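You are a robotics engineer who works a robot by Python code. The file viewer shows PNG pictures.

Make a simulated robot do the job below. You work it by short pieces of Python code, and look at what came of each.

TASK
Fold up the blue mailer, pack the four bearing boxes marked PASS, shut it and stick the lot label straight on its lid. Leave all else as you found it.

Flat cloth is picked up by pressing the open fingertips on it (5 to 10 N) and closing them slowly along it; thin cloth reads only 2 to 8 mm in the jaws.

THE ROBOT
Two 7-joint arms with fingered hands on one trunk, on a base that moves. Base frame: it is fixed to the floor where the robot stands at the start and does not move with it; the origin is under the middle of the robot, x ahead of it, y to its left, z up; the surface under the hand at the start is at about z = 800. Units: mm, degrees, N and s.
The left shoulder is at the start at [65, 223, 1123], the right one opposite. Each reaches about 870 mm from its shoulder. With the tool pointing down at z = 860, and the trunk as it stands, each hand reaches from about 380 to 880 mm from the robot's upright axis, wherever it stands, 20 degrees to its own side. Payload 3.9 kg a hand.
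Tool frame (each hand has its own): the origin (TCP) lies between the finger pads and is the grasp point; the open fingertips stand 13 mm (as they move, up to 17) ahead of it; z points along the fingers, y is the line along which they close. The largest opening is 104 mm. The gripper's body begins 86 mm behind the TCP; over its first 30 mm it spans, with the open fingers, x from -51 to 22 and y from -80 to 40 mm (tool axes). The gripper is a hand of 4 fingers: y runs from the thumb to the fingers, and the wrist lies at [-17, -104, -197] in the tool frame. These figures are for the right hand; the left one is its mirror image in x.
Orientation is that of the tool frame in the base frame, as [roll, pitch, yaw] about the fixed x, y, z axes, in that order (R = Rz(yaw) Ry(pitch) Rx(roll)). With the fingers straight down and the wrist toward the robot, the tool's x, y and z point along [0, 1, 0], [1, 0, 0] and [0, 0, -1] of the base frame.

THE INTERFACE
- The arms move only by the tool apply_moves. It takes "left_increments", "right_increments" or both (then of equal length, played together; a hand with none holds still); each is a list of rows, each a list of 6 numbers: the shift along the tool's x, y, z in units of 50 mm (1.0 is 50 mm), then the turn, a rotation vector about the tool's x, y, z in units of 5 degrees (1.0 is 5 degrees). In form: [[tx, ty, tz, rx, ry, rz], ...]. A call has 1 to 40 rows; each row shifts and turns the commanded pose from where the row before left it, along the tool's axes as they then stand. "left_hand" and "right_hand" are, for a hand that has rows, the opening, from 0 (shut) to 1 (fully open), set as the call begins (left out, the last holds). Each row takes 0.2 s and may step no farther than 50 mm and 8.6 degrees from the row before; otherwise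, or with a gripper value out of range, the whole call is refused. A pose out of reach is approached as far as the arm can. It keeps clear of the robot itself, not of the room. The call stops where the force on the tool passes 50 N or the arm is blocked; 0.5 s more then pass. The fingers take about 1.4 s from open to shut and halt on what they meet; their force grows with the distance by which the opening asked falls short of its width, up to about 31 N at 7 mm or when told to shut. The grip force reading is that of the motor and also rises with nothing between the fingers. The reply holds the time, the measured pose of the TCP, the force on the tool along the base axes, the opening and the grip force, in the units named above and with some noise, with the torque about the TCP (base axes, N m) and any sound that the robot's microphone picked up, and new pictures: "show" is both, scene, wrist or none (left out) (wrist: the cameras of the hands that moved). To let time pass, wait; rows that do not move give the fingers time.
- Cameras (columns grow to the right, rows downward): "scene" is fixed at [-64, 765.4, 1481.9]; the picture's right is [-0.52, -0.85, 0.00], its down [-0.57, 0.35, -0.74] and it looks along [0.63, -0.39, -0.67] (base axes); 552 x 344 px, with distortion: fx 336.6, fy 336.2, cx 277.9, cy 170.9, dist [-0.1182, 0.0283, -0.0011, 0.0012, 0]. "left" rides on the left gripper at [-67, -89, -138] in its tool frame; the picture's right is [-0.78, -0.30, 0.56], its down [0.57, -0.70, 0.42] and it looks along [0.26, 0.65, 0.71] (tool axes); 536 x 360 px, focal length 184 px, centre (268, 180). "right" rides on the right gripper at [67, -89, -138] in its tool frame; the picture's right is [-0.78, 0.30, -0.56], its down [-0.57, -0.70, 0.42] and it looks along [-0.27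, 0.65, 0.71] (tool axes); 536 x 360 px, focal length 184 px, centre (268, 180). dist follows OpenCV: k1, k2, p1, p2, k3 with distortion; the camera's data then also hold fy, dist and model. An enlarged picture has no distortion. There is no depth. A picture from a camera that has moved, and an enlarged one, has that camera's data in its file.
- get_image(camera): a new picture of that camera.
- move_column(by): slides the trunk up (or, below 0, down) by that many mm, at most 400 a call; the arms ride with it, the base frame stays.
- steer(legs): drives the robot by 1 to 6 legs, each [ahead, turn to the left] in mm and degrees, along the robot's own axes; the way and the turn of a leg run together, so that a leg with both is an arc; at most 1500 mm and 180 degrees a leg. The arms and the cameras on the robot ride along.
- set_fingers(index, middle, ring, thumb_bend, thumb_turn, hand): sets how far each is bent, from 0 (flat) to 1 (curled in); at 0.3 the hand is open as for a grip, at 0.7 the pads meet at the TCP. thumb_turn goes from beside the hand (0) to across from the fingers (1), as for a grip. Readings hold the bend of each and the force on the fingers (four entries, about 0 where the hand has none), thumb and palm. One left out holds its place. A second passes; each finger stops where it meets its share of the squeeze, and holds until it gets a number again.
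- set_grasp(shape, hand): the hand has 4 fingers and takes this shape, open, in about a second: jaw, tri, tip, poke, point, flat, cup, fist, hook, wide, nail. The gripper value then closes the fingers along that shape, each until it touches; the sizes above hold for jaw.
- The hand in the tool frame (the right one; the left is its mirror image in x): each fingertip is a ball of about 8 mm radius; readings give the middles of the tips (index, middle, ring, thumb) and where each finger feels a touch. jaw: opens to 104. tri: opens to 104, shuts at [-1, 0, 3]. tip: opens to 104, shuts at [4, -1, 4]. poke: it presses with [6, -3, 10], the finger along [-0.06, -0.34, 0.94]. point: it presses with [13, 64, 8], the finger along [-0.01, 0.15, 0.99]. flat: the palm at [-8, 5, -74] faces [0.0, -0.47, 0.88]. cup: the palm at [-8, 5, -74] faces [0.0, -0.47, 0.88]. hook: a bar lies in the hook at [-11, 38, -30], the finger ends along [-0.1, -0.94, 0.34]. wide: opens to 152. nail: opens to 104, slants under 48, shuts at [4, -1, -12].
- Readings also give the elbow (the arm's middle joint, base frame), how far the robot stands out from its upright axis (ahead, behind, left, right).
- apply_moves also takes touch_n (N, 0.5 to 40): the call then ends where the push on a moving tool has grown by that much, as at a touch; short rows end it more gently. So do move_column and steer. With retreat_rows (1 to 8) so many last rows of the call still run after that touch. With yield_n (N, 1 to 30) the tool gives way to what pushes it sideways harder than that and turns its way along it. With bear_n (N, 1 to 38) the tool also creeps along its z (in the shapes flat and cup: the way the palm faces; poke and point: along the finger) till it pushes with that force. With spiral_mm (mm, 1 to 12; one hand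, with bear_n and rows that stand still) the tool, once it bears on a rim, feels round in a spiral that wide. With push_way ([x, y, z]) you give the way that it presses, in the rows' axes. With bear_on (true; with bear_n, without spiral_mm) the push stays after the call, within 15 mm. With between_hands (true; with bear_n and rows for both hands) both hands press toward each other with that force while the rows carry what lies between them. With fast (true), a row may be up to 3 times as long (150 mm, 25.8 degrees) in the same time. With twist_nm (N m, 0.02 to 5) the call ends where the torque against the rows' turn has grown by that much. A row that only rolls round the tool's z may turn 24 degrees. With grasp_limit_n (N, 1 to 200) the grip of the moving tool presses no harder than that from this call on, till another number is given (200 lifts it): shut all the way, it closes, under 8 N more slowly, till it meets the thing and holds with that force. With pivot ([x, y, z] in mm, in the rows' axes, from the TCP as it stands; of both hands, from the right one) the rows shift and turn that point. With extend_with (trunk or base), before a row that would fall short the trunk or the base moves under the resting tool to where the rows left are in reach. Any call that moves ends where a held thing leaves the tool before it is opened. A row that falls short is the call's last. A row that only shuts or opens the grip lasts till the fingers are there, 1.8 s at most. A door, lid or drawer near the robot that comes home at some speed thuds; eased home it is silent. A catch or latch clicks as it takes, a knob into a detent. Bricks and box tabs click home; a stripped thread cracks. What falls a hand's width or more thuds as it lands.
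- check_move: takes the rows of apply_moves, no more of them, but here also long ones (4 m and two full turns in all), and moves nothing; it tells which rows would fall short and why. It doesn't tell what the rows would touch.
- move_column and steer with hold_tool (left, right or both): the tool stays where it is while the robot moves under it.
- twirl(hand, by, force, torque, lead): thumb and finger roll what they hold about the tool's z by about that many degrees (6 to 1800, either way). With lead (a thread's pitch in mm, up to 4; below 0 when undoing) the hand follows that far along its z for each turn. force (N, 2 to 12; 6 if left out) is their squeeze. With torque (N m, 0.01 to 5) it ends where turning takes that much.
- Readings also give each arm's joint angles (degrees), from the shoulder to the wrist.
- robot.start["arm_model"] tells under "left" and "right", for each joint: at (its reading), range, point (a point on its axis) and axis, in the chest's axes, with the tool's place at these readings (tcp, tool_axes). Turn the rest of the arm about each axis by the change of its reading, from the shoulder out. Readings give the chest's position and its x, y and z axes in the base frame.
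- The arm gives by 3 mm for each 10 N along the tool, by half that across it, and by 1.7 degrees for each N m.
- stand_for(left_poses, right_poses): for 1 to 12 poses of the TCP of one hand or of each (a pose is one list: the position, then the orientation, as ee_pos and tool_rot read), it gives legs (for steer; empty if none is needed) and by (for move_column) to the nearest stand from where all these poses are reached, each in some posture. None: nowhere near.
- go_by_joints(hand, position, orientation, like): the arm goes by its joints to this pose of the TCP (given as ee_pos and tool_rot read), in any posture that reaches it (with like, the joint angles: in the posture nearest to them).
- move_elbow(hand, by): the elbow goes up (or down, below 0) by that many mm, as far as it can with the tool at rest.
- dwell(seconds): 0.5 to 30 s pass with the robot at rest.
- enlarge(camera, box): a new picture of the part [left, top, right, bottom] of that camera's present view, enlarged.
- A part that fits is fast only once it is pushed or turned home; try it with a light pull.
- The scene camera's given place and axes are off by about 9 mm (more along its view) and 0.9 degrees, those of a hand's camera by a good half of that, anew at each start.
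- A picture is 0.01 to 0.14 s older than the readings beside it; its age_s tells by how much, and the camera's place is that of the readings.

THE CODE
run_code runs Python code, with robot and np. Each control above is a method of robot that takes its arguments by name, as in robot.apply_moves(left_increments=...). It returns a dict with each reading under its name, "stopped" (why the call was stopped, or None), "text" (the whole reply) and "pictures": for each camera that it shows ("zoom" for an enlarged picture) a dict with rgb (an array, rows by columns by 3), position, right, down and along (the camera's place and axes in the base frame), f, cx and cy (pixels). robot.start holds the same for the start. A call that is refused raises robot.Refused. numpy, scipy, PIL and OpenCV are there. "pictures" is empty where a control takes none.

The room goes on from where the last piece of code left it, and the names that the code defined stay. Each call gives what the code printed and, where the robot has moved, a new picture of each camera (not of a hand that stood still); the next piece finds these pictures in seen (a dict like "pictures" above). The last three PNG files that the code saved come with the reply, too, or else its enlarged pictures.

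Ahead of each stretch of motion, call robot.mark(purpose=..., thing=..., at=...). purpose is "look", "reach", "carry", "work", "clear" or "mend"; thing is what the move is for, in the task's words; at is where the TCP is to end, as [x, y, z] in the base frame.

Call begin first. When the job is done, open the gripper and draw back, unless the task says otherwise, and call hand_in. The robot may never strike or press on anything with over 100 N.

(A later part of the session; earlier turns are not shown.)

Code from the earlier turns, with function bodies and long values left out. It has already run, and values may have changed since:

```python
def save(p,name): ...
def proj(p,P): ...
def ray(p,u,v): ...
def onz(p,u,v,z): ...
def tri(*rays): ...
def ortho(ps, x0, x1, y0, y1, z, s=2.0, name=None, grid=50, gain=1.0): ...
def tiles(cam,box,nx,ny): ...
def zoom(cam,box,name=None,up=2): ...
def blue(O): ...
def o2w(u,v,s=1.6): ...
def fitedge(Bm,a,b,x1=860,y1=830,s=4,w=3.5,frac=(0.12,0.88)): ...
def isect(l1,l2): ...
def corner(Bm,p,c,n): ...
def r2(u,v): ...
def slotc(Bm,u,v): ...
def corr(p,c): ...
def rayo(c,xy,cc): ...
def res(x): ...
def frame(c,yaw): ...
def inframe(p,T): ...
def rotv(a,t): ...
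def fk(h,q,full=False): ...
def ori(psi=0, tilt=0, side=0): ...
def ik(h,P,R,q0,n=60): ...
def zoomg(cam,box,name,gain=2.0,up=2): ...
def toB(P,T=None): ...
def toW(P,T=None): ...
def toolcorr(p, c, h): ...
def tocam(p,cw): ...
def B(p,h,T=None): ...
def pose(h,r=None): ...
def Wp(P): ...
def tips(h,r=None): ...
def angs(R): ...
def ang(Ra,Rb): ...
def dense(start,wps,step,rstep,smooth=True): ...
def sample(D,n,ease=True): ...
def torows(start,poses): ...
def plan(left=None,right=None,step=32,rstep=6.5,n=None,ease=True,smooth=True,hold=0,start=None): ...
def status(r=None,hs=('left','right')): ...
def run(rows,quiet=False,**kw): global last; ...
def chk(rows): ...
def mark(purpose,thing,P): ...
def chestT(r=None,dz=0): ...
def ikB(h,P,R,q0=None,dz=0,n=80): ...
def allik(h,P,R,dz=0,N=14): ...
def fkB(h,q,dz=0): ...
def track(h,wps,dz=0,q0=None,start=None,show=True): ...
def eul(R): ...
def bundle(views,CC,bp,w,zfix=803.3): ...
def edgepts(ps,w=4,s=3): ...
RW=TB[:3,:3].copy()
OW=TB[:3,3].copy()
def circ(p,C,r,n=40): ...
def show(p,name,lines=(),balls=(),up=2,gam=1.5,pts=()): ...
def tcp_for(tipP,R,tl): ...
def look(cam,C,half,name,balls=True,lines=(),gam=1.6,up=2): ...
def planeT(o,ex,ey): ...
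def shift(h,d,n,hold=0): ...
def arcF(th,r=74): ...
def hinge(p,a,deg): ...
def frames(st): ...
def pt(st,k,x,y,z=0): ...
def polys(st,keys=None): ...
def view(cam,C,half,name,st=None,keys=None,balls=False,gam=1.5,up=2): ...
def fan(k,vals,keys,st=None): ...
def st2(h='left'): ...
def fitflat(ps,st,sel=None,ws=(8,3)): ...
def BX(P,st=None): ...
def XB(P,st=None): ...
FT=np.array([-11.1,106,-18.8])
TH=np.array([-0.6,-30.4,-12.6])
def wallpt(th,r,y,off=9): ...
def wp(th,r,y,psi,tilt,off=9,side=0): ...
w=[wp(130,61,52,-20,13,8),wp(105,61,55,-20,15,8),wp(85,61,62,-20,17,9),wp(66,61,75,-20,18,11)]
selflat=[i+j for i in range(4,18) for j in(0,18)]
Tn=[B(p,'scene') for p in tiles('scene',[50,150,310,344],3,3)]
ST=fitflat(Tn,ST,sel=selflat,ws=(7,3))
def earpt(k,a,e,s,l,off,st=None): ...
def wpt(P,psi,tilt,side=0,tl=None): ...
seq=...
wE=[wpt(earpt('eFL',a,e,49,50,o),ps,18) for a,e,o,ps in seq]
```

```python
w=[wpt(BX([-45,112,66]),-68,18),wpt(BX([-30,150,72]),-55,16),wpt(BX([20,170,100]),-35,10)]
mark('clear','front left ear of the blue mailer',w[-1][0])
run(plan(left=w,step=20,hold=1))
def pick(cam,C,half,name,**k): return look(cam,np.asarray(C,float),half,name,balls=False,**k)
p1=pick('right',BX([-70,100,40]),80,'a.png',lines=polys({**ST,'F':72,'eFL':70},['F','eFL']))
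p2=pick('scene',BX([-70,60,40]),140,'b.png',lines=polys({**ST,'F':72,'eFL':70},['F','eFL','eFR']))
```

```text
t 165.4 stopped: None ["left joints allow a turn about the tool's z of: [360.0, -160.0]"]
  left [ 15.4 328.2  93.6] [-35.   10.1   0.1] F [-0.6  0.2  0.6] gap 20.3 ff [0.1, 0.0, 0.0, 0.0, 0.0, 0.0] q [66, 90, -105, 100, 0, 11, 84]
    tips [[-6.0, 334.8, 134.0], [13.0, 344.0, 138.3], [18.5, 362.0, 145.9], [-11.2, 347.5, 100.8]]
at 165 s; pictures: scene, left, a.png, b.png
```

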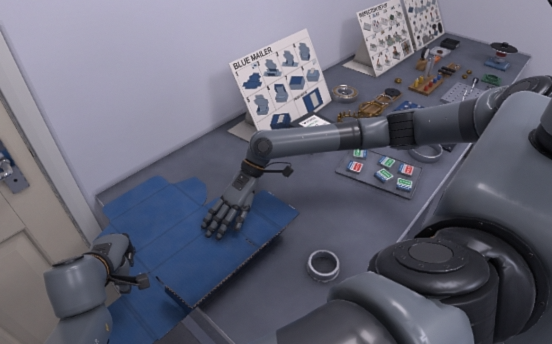

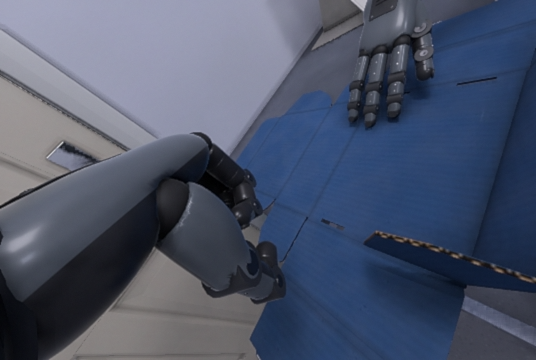

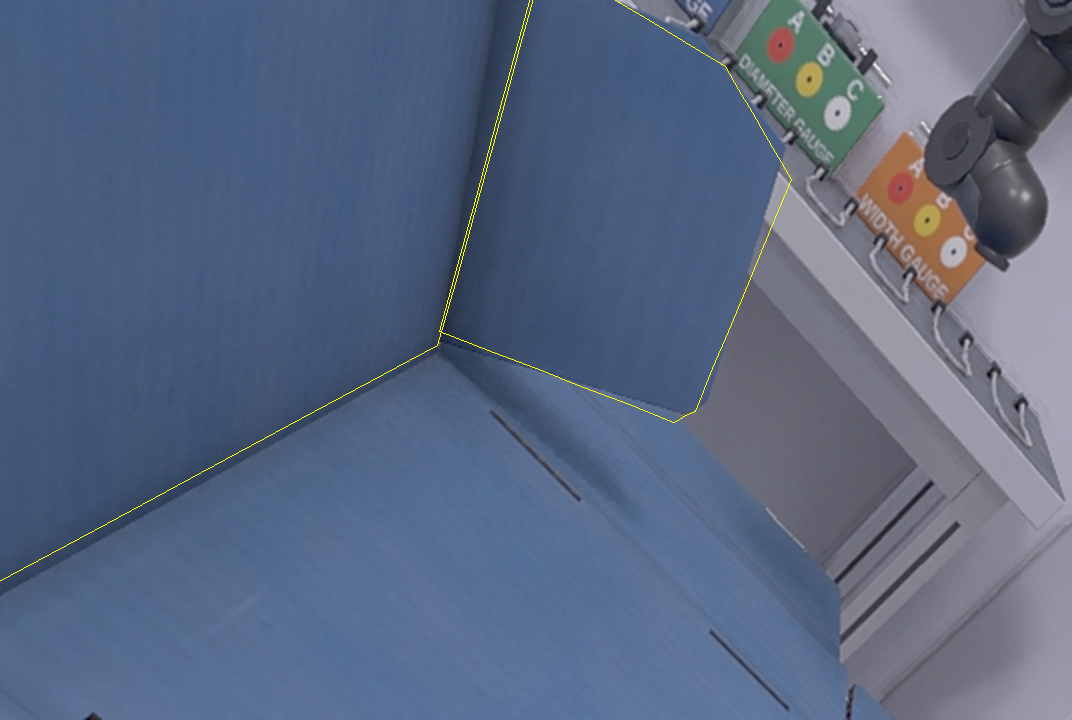

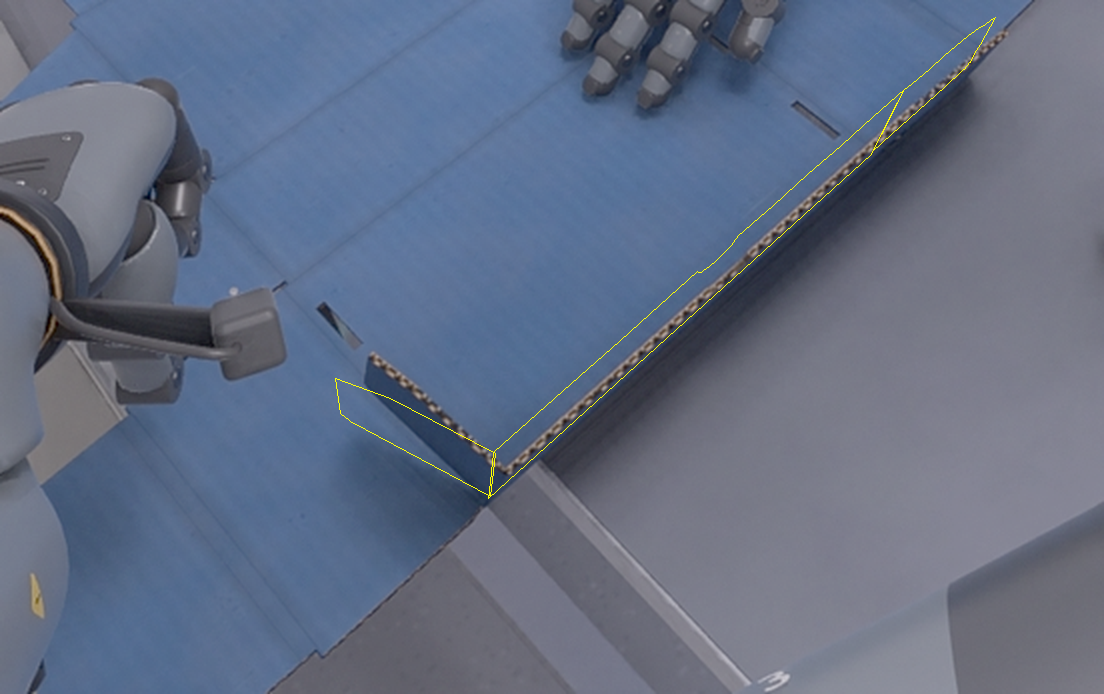

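```python
ST.update(F=67,eFL=85)
R=ori(90,0); Pr,Rr=pose('right'); Pt=tcp_for(BX([-12,-84,14]),R,FT)
w=[(Pr+[0,0,14],Rr),(Pt+[25,12,4],R),(Pt,R)]
mark('reach','blue mailer (hold its floor down)',Pt-[0,0,12])
run(plan(right=w,step=16),quiet=True)
run(plan(right=[(Pt-[0,0,22],R)],step=4,ease=False),touch_n=8,quiet=True)
run({'right_increments':[[0.]*6]*4},bear_n=20,bear_on=True,push_way=[0,0,1]); st2('right')
mark('reach','lid flap of the blue mailer',BX([240,135,10]))
last=robot.set_grasp(shape='hook',hand='left'); last=robot.dwell(seconds=0.5); st2(); status(hs=['left'])
Pl,Rl=pose('left')
look('scene',Pl+Rl@[0,20,-30],90,'a.png'); look('left',Pl+Rl@[0,30,-20],70,'b.png');
```

```text
t 170.1 stopped: None ["right joints allow a turn about the tool's z of: [140.0, -150.0]"]
  right [-51.5 -15.8 -21.6] [89.5  2.2 -0.7] F [-1.8 -7.2 12.1] gap 0.0 ff [0.5, 12.0, 0.0, 0.1, 0.0, 0.0] q [36, 38, -55, 96, 77, -55, -43]
    tips [[-68.3, 78.4, 5.6], [-39.1, 91.2, 3.5], [-11.7, 79.7, 5.7], [-92.3, 38.5, 26.0]]
  touch [[-67.6, 79.2, -1.4], [-39.7, 90.2, -0.9], None, None] meanF [-0.82 -5.05 11.05] tipsT [[17.4, 95.1, -23.8], [-11.7, 108.0, -20.9], [-39.2, 96.9, -23.2], [40.7, 55.8, -46.0]] [0.0, 0.0, 0.0, 0.7, 0.02]
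  touch None meanF [-0.32 -0.14 -0.06] tipsT [[-9.7, 33.8, -16.3], [11.1, 37.0, -10.3], [32.4, 31.7, -15.6], [-50.0, 48.1, -40.6]] [0.59, 0.53, 0.57, 0.75, 0.14]
t 172.2 stopped: None []
  left [ 15.5 326.6  93. ] [-35.   10.1   0.1] F [ 0.2 -0.2  0.2] gap 40.2 ff [0.0, 0.0, 0.0, 0.1, 0.0, 0.0] q [66, 90, -105, 100, 0, 11, 84]
    tips [[34.8, 301.2, 114.9], [50.2, 315.8, 109.6], [57.4, 336.8, 113.9], [19.7, 262.5, 141.3]]
at 172 s; pictures: scene, right, left, a.png, b.png
```

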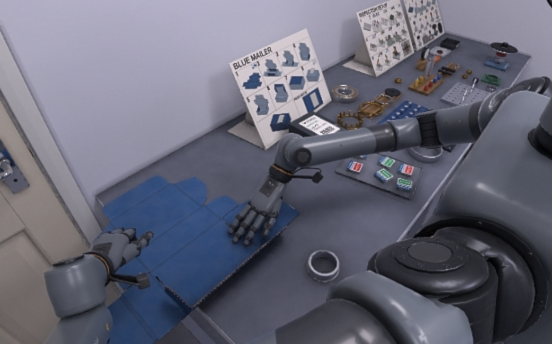

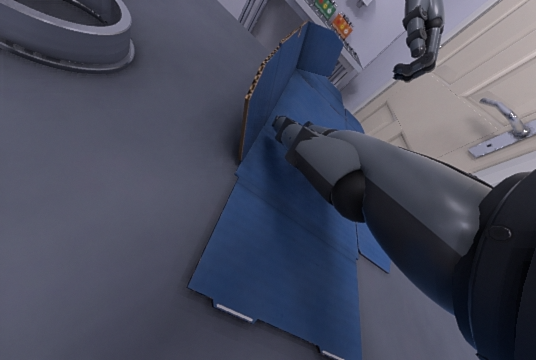

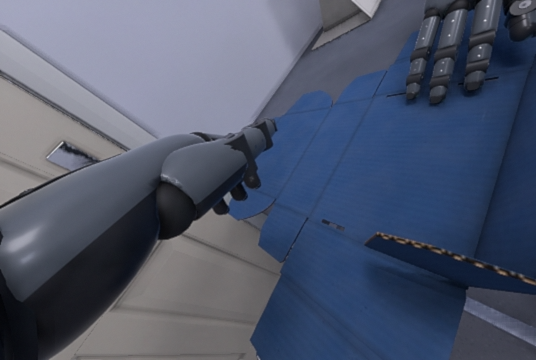

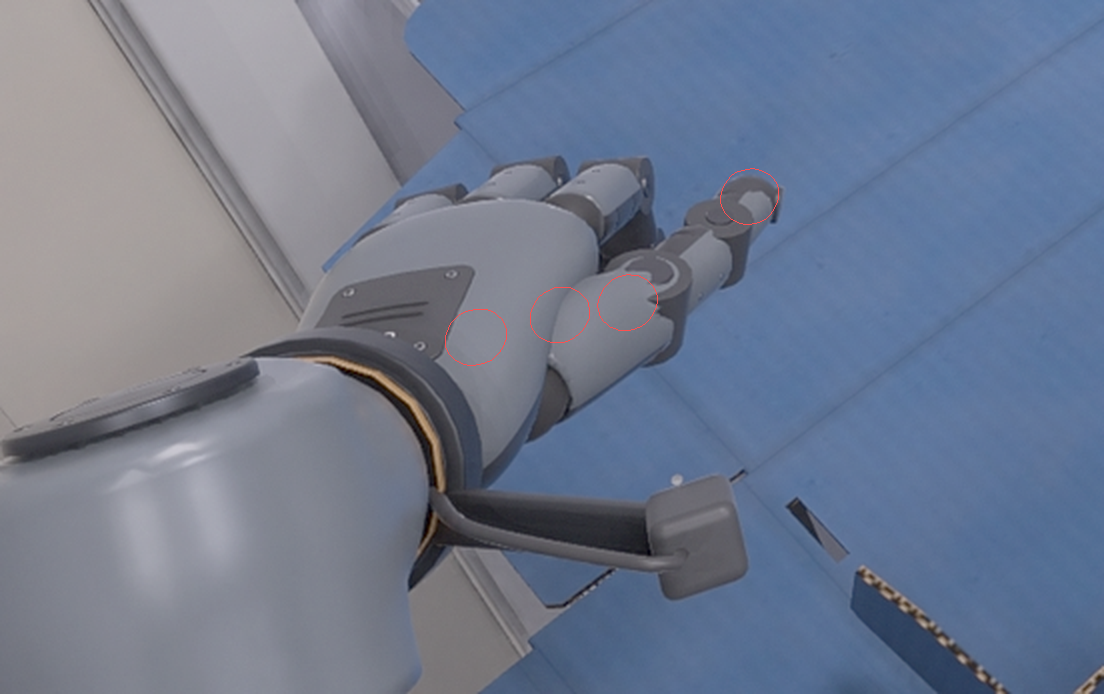

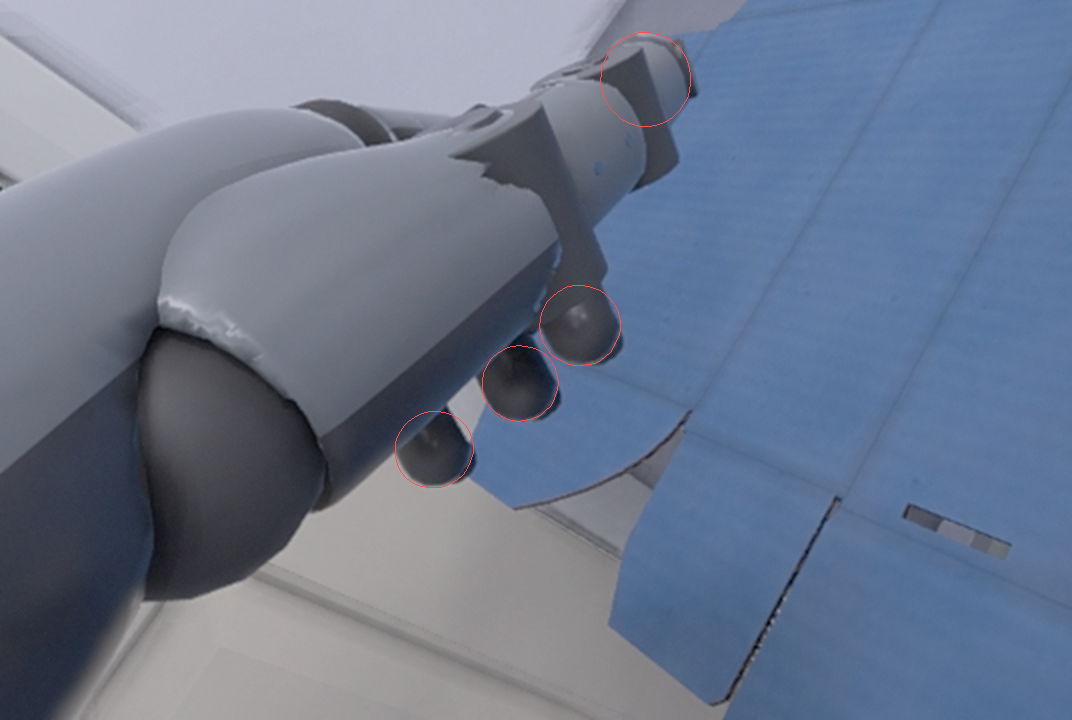

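```python
last=robot.set_fingers(hand='left',thumb_turn=0.62,thumb_bend=0.0); last=robot.dwell(seconds=0.5); st2(); status()
Pl,Rl=pose('left'); look('scene',Pl+Rl@[0,0,-30],90,'a.png')
Tn=[B(p,'scene') for p in tiles('scene',[50,150,310,344],3,3)]; ST=fitflat(Tn,ST,sel=selflat,ws=(7,3))
HK=np.array([-9.7,33.8,-16.3])
for tl in (0,-8):
    R=ori(-3,tl); w=[wpt(BX([250,130,45]),-5,tl,tl=HK),wpt(BX([288,126,15]),-3,tl,tl=HK),wpt(BX([288,126,-15]),-3,tl,tl=HK),wpt(BX([256,126,-15]),-3,tl,tl=HK)]
    chk(plan(left=w,step=20)); track('left',w[:3])
```

```text
touch None meanF [-0.05 -0.09 -0.37] tipsT [[-9.7, 33.8, -16.3], [11.1, 37.0, -10.3], [32.4, 31.7, -15.6], [-57.2, -76.6, -21.0]] [0.59, 0.53, 0.57, 0.0, 0.59]
t 174.8 stopped: None []
  left [ 15.2 328.3  93.6] [-35.   10.1   0.1] F [ 0.3  0.4 -0.4] gap 105.1 ff [0.1, 0.0, 0.0, 0.0, 0.0, 0.0] q [67, 90, -105, 99, 0, 12, 84]
    tips [[34.6, 302.9, 115.5], [49.9, 317.5, 110.2], [57.1, 338.4, 114.5], [-82.4, 326.9, 100.7]]
  right [-52.1 -14.6 -23.6] [89.5  3.8 -1.1] F [-1.1 -5.5 19.4] gap 0.0 ff [0.2, 19.2, 0.1, 0.0, 0.0, 0.0] q [36, 38, -54, 96, 78, -54, -45]
    tips [[-69.5, 79.3, 5.9], [-41.4, 88.9, 3.4], [-12.6, 80.2, 6.7], [-93.3, 38.4, 25.2]]
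blank [-31.59 176.34   0.04] 215 0.31
left hand would fall short: row 12, 13 (row 12: joint 3 at its end (1 is at the shoulder); short by 7.0 mm and 0.0 degrees; another posture of the arm reaches the last pose; with extend_with the robot looks for a place from which the rows are in reach)
left fingertips at the last pose, as now bent (base frame): [[609.0, 884.0, 788.0], [606.0, 905.0, 782.0], [596.0, 925.0, 787.0], [514.0, 810.0, 793.0]]
left end q [64, 22, -147, 4, 37, 31, 139] worst margin 0 err 207.7 elbow [-220.  273.  284.]
left hand would fall short: row 11, 12, 13 (row 11: joint 3 at its end (1 is at the shoulder); short by 13.0 mm and 0.0 degrees; another posture of the arm reaches the last pose; with extend_with the robot looks for a place from which the rows are in reach)
left fingertips at the last pose, as now bent (base frame): [[609.0, 884.0, 788.0], [605.0, 905.0, 782.0], [596.0, 925.0, 787.0], [516.0, 810.0, 808.0]]
left end q [67, 22, -147, 2, 32, 42, 147] worst margin 0 err 276.7 elbow [-213.  269.  297.]
at 175 s; pictures: scene, left, a.png
```

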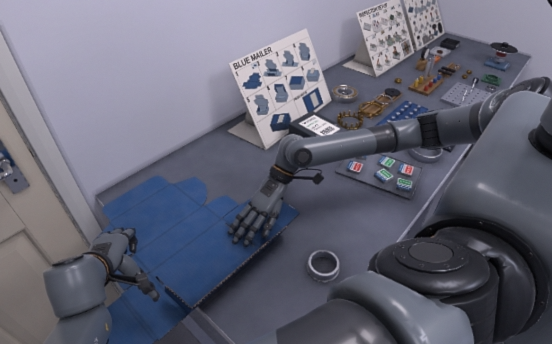

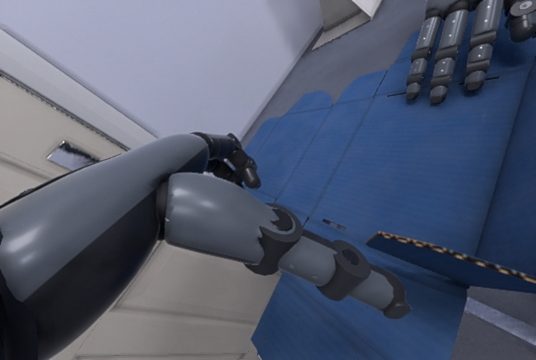

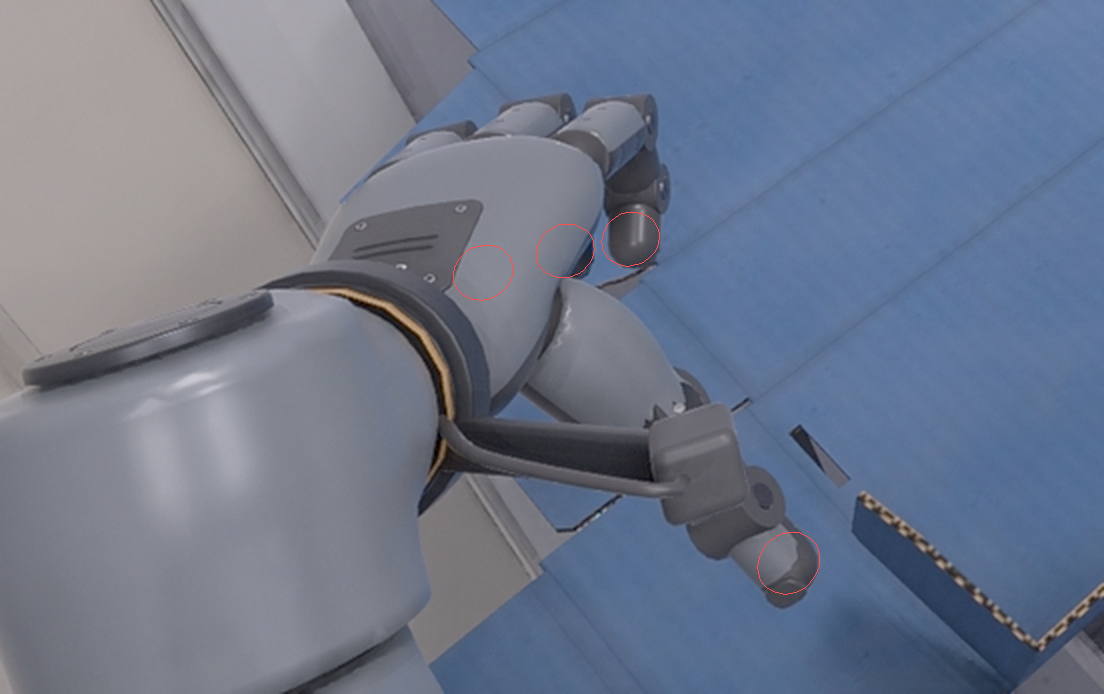

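```python
last=robot.set_fingers(hand='left',thumb_turn=0.3); last=robot.dwell(seconds=0.5); st2()
wH=[wpt(BX([200,150,85]),-12,10,tl=HK),wpt(BX([270,145,35]),-2,12,tl=HK),wpt(BX([281,144,5]),2,12,tl=HK),wpt(BX([279,144,-15]),2,10,tl=HK),wpt(BX([250,143,-14]),2,0,tl=HK)]
chk(plan(left=wH,step=18)); track('left',wH)
ft=np.array(last['left_fingertips'])
for P,R in wH[2:]: print([np.round(XB(P+R@t)).tolist() for t in ft])
```

```text
touch None meanF [-0.09  0.31  0.01] tipsT [[-9.7, 33.8, -16.3], [11.1, 37.0, -10.3], [32.4, 31.7, -15.6], [-91.0, -64.3, -51.5]] [0.59, 0.53, 0.57, 0.0, 0.29]
every row is in reach
left fingertips at the last pose, as now bent (base frame): [[598.0, 898.0, 788.0], [593.0, 919.0, 782.0], [581.0, 938.0, 787.0], [533.0, 788.0, 825.0]]
left end q [65, 44, -101, 52, 68, -21, 50] worst margin 36 err 0.1 elbow [-227.  357.  340.]
[[281.0, 144.0, 5.0], [285.0, 165.0, -0.0], [278.0, 186.0, 4.0], [181.0, 59.0, 19.0]]
[[279.0, 144.0, -15.0], [282.0, 165.0, -20.0], [276.0, 186.0, -16.0], [179.0, 59.0, 3.0]]
[[250.0, 143.0, -14.0], [252.0, 164.0, -20.0], [246.0, 185.0, -15.0], [155.0, 58.0, 21.0]]
at 176 s; pictures: scene, left
```

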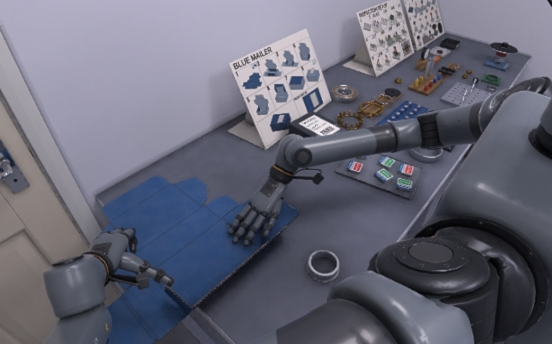

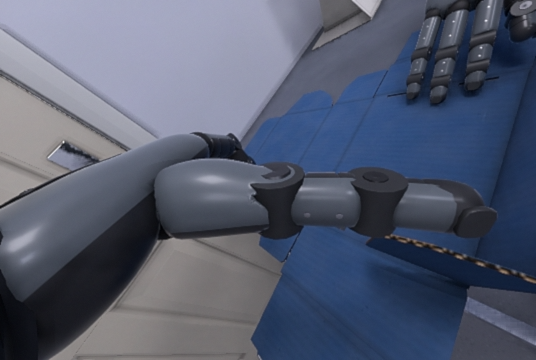

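```python
wH=[wpt(BX([200,150,85]),-12,8,tl=HK),wpt(BX([270,145,35]),-2,6,tl=HK),wpt(BX([280,144,5]),2,5,tl=HK),wpt(BX([277,144,-14]),2,3,tl=HK),wpt(BX([251,143,-14]),2,-1,tl=HK)]
chk(plan(left=wH,step=18)); mark('reach','lid flap of the blue mailer',wH[-1][0])
run(plan(left=wH[:2],step=26),quiet=True)
run(plan(left=wH[2:],step=7),touch_n=3); st2()
view('scene',BX([230,130,0]),80,'a.png',balls=True); view('left',BX([250,130,0]),60,'b.png',balls=True);
```

```text
every row is in reach
left fingertips at the last pose, as now bent (base frame): [[599.0, 899.0, 788.0], [594.0, 919.0, 782.0], [582.0, 938.0, 787.0], [534.0, 789.0, 826.0]]
t 181.3 stopped: stopped in row 7 (left hand): the force on the tool changed by as much as was asked; the commanded pose now lies on the row's line, as far along as the tool got ["left joints allow a turn about the tool's z of: [10.0, 0.0]", "stopped in row 7 (left hand): the force on the tool changed by as much as was asked; the commanded pose now lies on the row's line, as far along as the tool got"]
  left [217.6 330.2 -20.3] [2.4 4.4 0.3] F [0.6 1.1 0.9] gap 117.4 ff [1.3, 0.0, 0.0, 0.0, 0.0, 0.0] q [72, 33, -146, 28, 19, 12, 137]
    tips [[250.4, 321.8, -1.5], [253.2, 342.7, -7.2], [246.6, 363.7, -2.2], [153.3, 236.2, 25.6]]
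  touch [[246.5, 319.2, -5.0], None, None, None] meanF None tipsT [[-9.7, 33.8, -16.3], [11.1, 37.0, -10.3], [32.4, 31.7, -15.6], [-91.0, -64.3, -51.5]] [0.59, 0.53, 0.57, 0.0, 0.29]
at 181 s; pictures: scene, left, a.png, b.png
```

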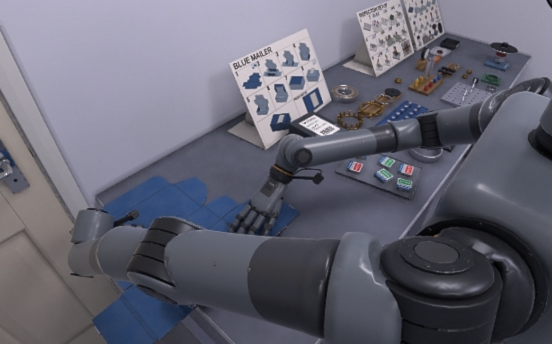

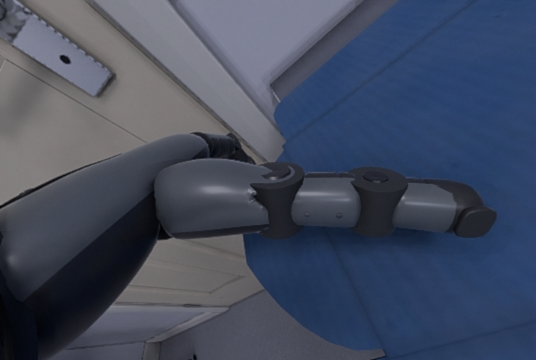

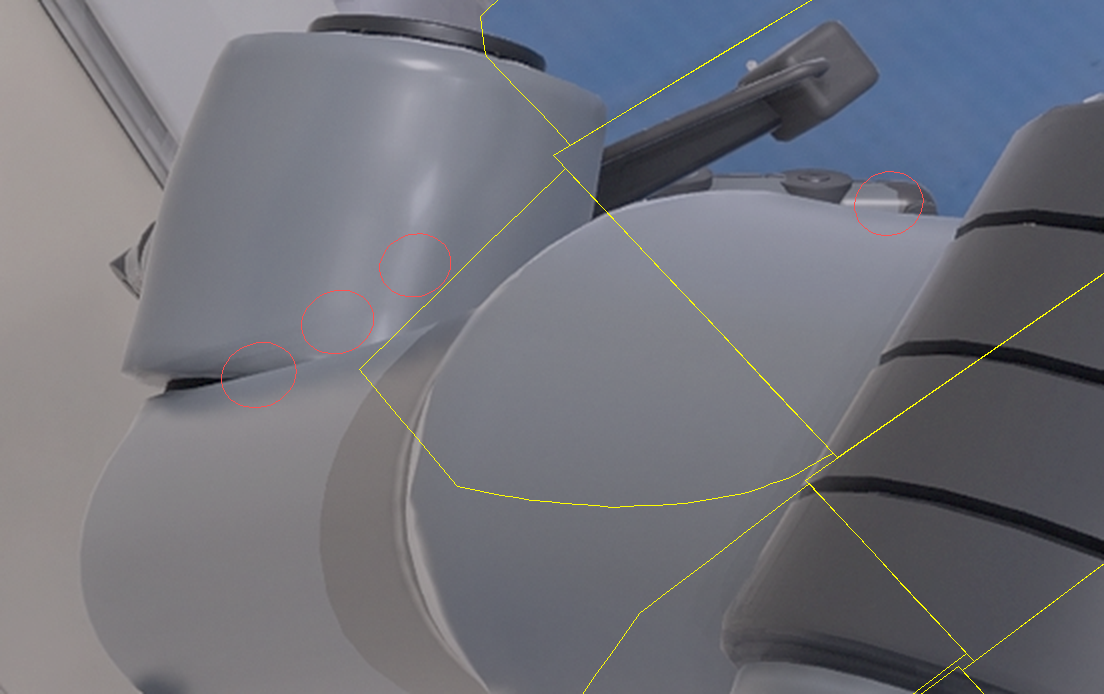

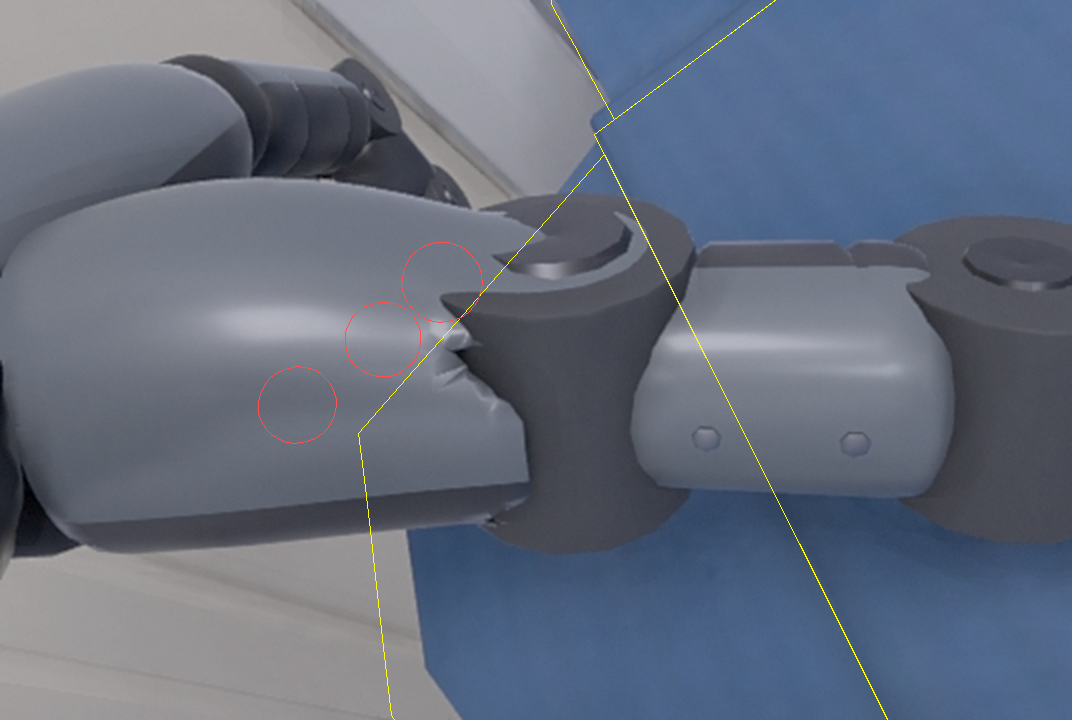

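```python
wH=[wpt(BX([281,160,1]),2,6,tl=HK),wpt(BX([272,180,-1]),2,6,tl=HK),wpt(BX([264,182,-14]),2,4,tl=HK),wpt(BX([260,165,-15]),2,2,tl=HK),wpt(BX([258,142,-14]),2,1,tl=HK)]
rows=plan(left=wH,step=7); r=chk(rows)
if 'every row' in r['text']:
    mark('mend','lid flap of the blue mailer',wH[-1][0]); run(rows,touch_n=4); st2()
    view('right',BX([240,130,0]),60,'a.png',balls=True)
```

```text
every row is in reach
left fingertips at the last pose, as now bent (base frame): [[604.0, 899.0, 789.0], [600.0, 920.0, 783.0], [587.0, 939.0, 788.0], [538.0, 789.0, 824.0]]
t 184.9 stopped: stopped in row 11 (left hand): the force on the tool changed by as much as was asked; the commanded pose now lies on the row's line, as far along as the tool got ["left joints allow a turn about the tool's z of: [10.0, 0.0]", "stopped in row 11 (left hand): the force on the tool changed by as much as was asked; the commanded pose now lies on the row's line, as far along as the tool got"]
  left [194.5 357.6 -31.4] [ 2.   2.5 -0.2] F [ 0.4  1.3 -0.5] gap 117.7 ff [2.0, 0.1, 0.0, 0.1, 0.0, 0.0] q [70, 38, -139, 34, 17, 11, 131]
    tips [[227.8, 349.1, -13.6], [230.6, 370.0, -19.6], [224.3, 391.1, -14.6], [131.1, 264.5, 17.5]]
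  touch [[237.9, 343.1, -5.1], None, None, None] meanF None tipsT [[-9.7, 33.8, -16.3], [11.1, 37.0, -10.3], [32.4, 31.7, -15.6], [-91.0, -64.3, -51.5]] [0.59, 0.53, 0.57, 0.0, 0.29]
at 185 s; pictures: scene, left, a.png
```

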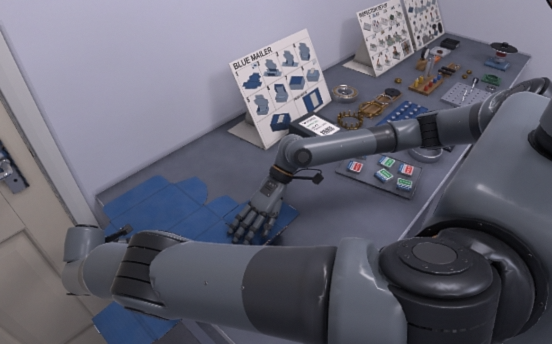

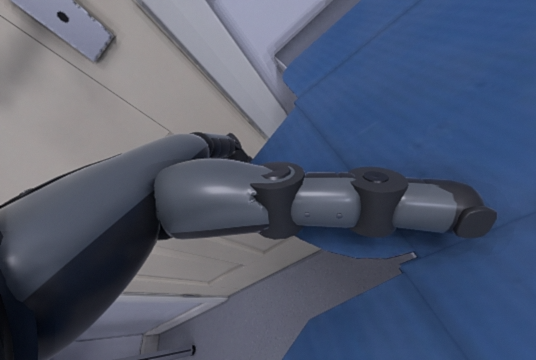

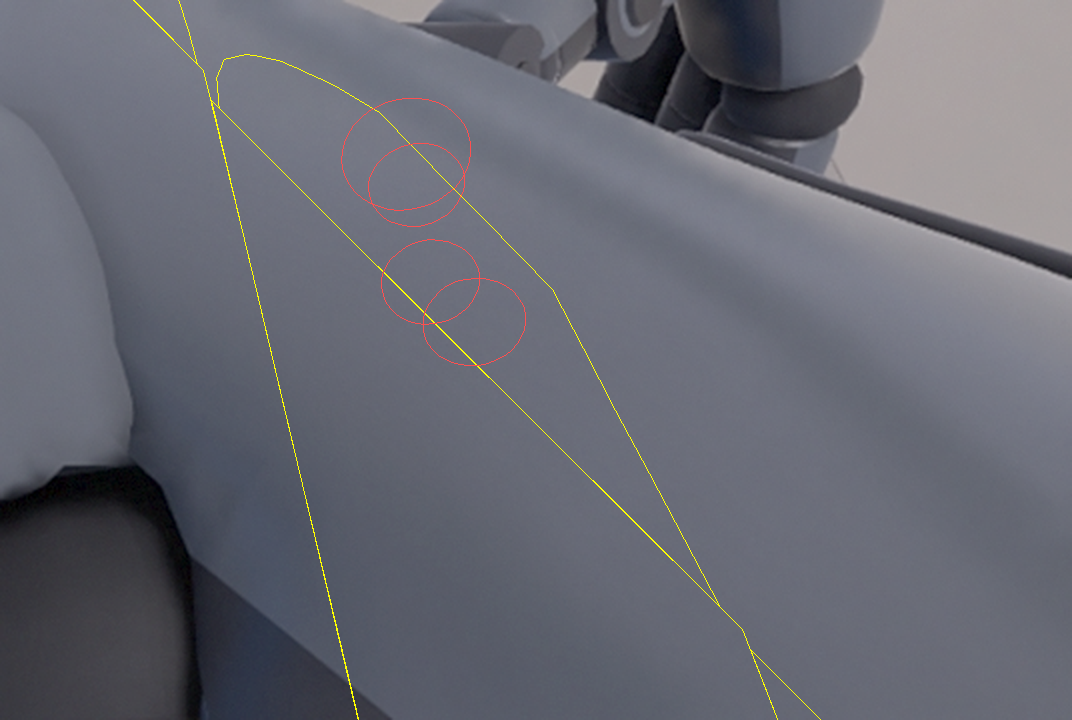

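```python
Tl5=[B(p,'left') for p in tiles('left',[230,0,536,360],3,3)]
TBk=frame([ST['x'],ST['y'],0],ST['yaw'])
ortho([inframe(p,TBk) for p in Tl5],60,370,20,220,0,4,'a.png',grid=10,gain=1.6)
view('left',BX([240,130,0]),90,'b.png',balls=True);
```

```text
at 185 s; pictures: a.png, b.png
```

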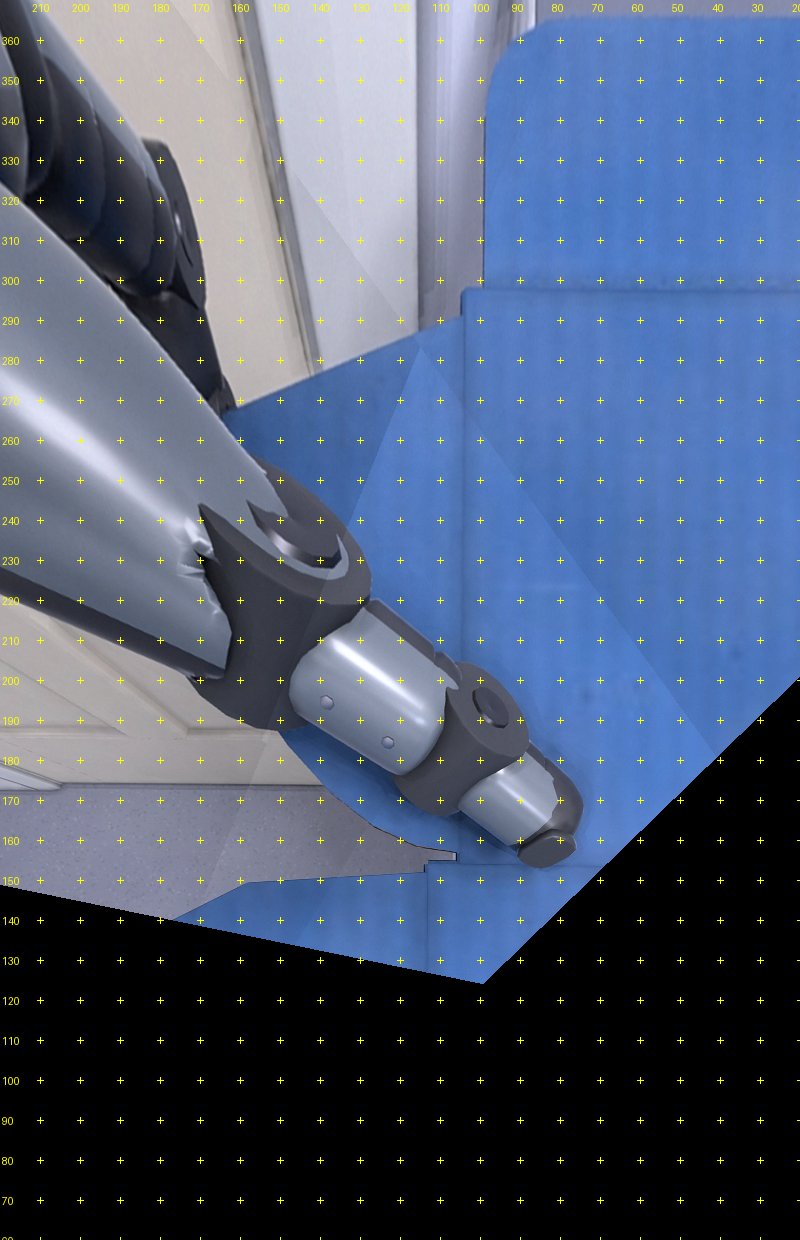

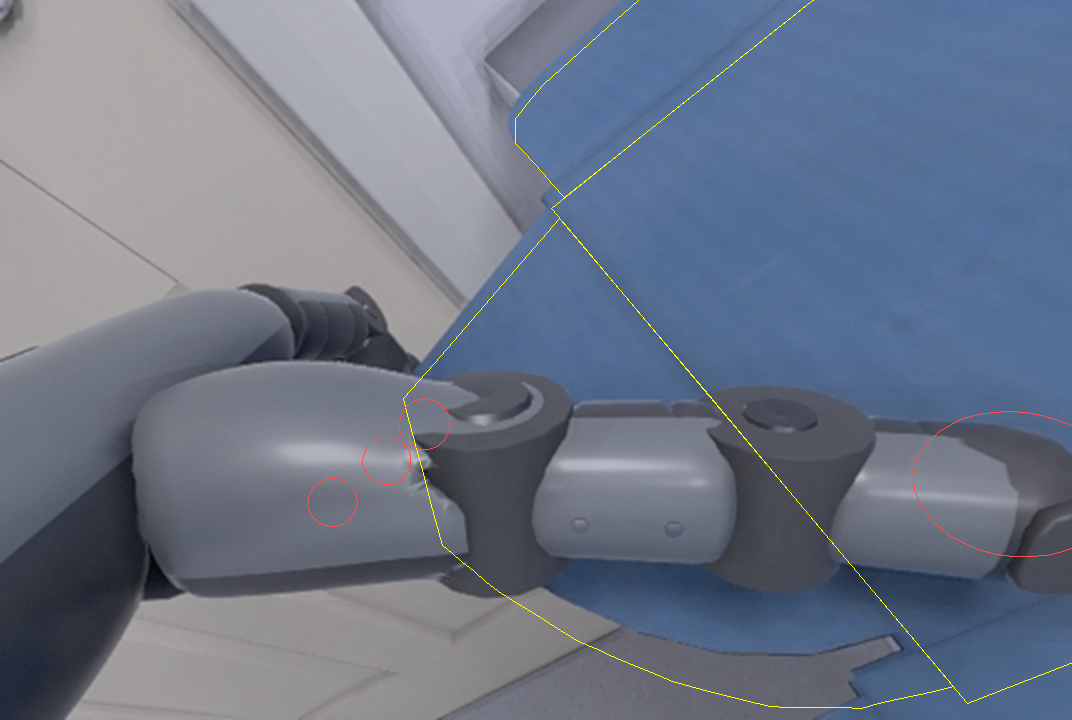

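```python
def backpt(th,r,y,off=10,hx=None):
    t=np.radians(th); hx=np.interp(th,[0,70],[81,75]) if hx is None else hx
    return BX([hx+r*np.cos(t)+off*np.sin(t),y,-2+r*np.sin(t)-off*np.cos(t)])
wH=[wpt(BX([263,170,-17]),2,2,tl=HK),wpt(BX([265,143,-17]),2,2,tl=HK)]
wL=[wpt(backpt(t,r,142),2,tl,tl=HK) for t,r,tl in((5,183,2),(15,182,3),(28,180,5),(40,179,8))]
r=chk(plan(left=wH+wL,step=10))
if 'every row' in r['text']:
    mark('reach','lid flap of the blue mailer',wH[-1][0]); run(plan(left=wH,step=7)); st2()
    if np.linalg.norm(last['left_wrist_force'])<6:
        mark('work','back wall of the blue mailer',wL[-1][0]); run(plan(left=wL,step=10,hold=3)); st2(); status(hs=['right'])
        view('scene',BX([130,0,50]),200,'a.png',st={**ST,'Bk':35,'Lid':7})
```

```text
every row is in reach
left fingertips at the last pose, as now bent (base frame): [[570.0, 889.0, 908.0], [566.0, 910.0, 902.0], [554.0, 929.0, 906.0], [501.0, 778.0, 930.0]]
t 186.7 stopped: None ["left joints allow a turn about the tool's z of: [10.0, 0.0]"]
  left [202.4 329.2 -34.1] [ 2.4  2.  -0.1] F [ 1.7  1.7 -0.3] gap 118.3 ff [2.7, 0.0, 0.0, 0.0, 0.1, 0.1] q [72, 34, -143, 31, 13, 12, 141]
    tips [[237.1, 319.3, -17.4], [238.5, 341.8, -22.6], [232.2, 362.9, -17.5], [140.2, 235.6, 15.2]]
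  touch [[247.9, 317.2, -0.5], None, None, None] meanF None tipsT [[-11.3, 34.8, -15.5], [11.1, 37.0, -10.3], [32.4, 31.7, -15.6], [-91.0, -64.3, -51.5]] [0.58, 0.53, 0.57, 0.0, 0.29]
t 190.2 stopped: None ["left joints allow a turn about the tool's z of: [70.0, -110.0]"]
  left [156.8 327.5  83.7] [ 1.9  8.  -0.1] F [3.  2.8 0.4] gap 118.6 ff [3.8, 0.0, 0.0, 0.0, 0.1, 0.1] q [96, 58, -143, 77, 1, -7, 141]
    tips [[190.8, 317.6, 104.6], [191.6, 339.8, 99.0], [185.0, 360.9, 103.5], [89.0, 234.3, 125.9]]
  touch [[200.2, 315.1, 124.2], None, None, None] meanF [3.67 2.53 0.88] tipsT [[-11.0, 36.2, -16.0], [11.1, 37.0, -10.3], [32.4, 31.7, -15.6], [-91.0, -64.3, -51.5]] [0.57, 0.53, 0.57, 0.0, 0.29]
t 190.2 stopped: None ["left joints allow a turn about the tool's z of: [70.0, -110.0]"]
  right [-50.3 -12.6 -23.5] [89.4  4.1 -1.3] F [-0.5 -4.7 19.8] gap 0.0 ff [0.0, 19.8, 0.1, 0.1, 0.0, 0.0] q [36, 38, -54, 96, 78, -54, -45]
    tips [[-66.2, 80.8, 6.4], [-38.6, 91.8, 3.4], [-10.8, 81.9, 7.4], [-91.6, 40.2, 25.4]]
at 190 s; pictures: scene, left, a.png
```

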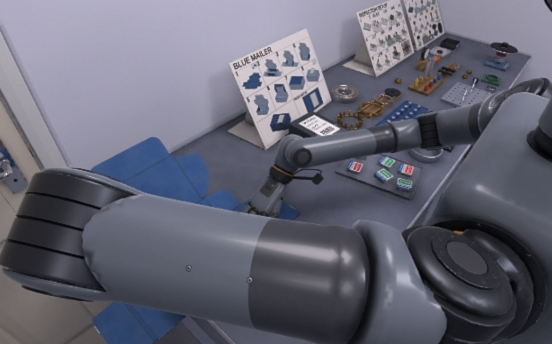

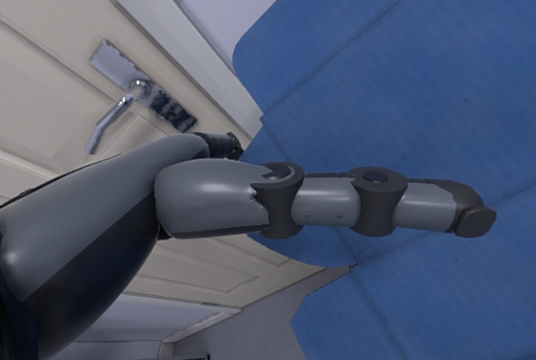

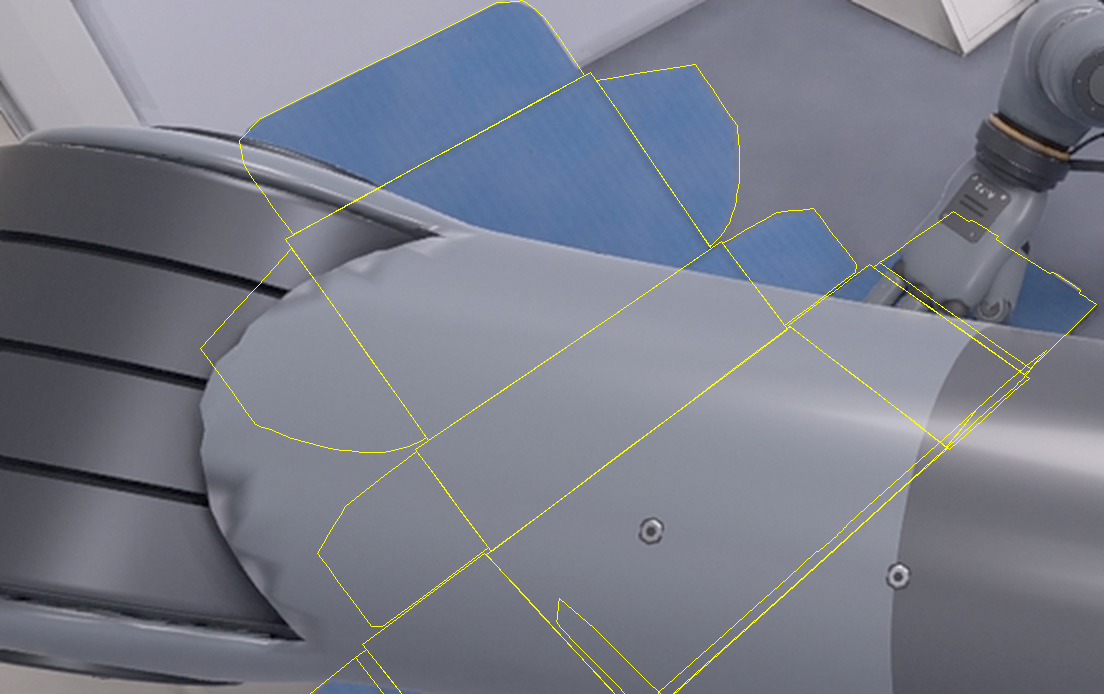

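```python
print(RW.T@(np.array(last['left_elbow'])-OW))
last=robot.move_elbow(hand='left',by=-220); status(hs=['left']); print(RW.T@(np.array(last['left_elbow'])-OW))
wL=[wpt(backpt(t,r,142),2,tl,tl=HK) for t,r,tl in((52,183,11),(66,182,14),(80,181,17),(95,180,20),(110,180,23),(124,180,25))]
rows=plan(left=wL,step=16,hold=3); r=chk(rows)
if 'every row' in r['text']:
    mark('work','back wall of the blue mailer',wL[-1][0]); run(rows); st2(); status(hs=['right'])
    view('scene',BX([30,0,90]),220,'a.png',st={**ST,'Bk':120,'Lid':7})
```

```text
[-237.62994119  390.27650989  481.5649584 ]
t 193.0 stopped: None []
  left [157.5 327.2  82.9] [ 1.7  8.  -0.1] F [3.5 0.7 0.8] gap 118.4 ff [3.0, 0.1, 0.0, 0.0, 0.0, 0.0] q [36, 52, -42, 83, 35, -47, 41]
    tips [[190.3, 316.9, 103.5], [192.3, 339.3, 98.2], [185.7, 360.4, 102.7], [89.3, 234.2, 125.1]]
[-312.47580877  425.20652715  283.4649584 ]
every row is in reach
left fingertips at the last pose, as now bent (base frame): [[343.0, 813.0, 958.0], [340.0, 835.0, 953.0], [326.0, 854.0, 956.0], [271.0, 702.0, 948.0]]
t 197.4 stopped: None ["left joints allow a turn about the tool's z of: [320.0, -120.0]"]
  left [-75.3 326.3 125.5] [ 1.8 24.9  0.2] F [ 0.6 -0.2  0.2] gap 117.8 ff [1.1, 0.0, 0.2, 0.0, 0.1, 0.1] q [-28, 62, -9, 133, -8, -38, 66]
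    tips [[-49.8, 315.6, 154.6], [-46.4, 338.2, 150.4], [-54.1, 359.2, 153.1], [-152.4, 232.8, 144.8]]
  touch [[-56.1, 316.3, 150.5], None, None, None] meanF [0.9  0.55 0.23] tipsT [[-11.3, 35.1, -15.9], [11.1, 37.0, -10.3], [32.4, 31.7, -15.6], [-91.0, -64.3, -51.5]] [0.58, 0.53, 0.57, 0.0, 0.29]
t 197.4 stopped: None ["left joints allow a turn about the tool's z of: [320.0, -120.0]"]
  right [-50.5 -12.7 -23.5] [89.4  4.  -1.1] F [ 0.  -2.4 19.6] gap 0.0 ff [0.1, 19.7, 0.1, 0.1, 0.0, 0.0] q [36, 38, -54, 96, 78, -54, -45]
    tips [[-66.2, 80.8, 6.3], [-38.9, 91.6, 3.8], [-10.8, 81.9, 7.1], [-91.5, 40.2, 25.5]]
at 197 s; pictures: scene, left, a.png
```

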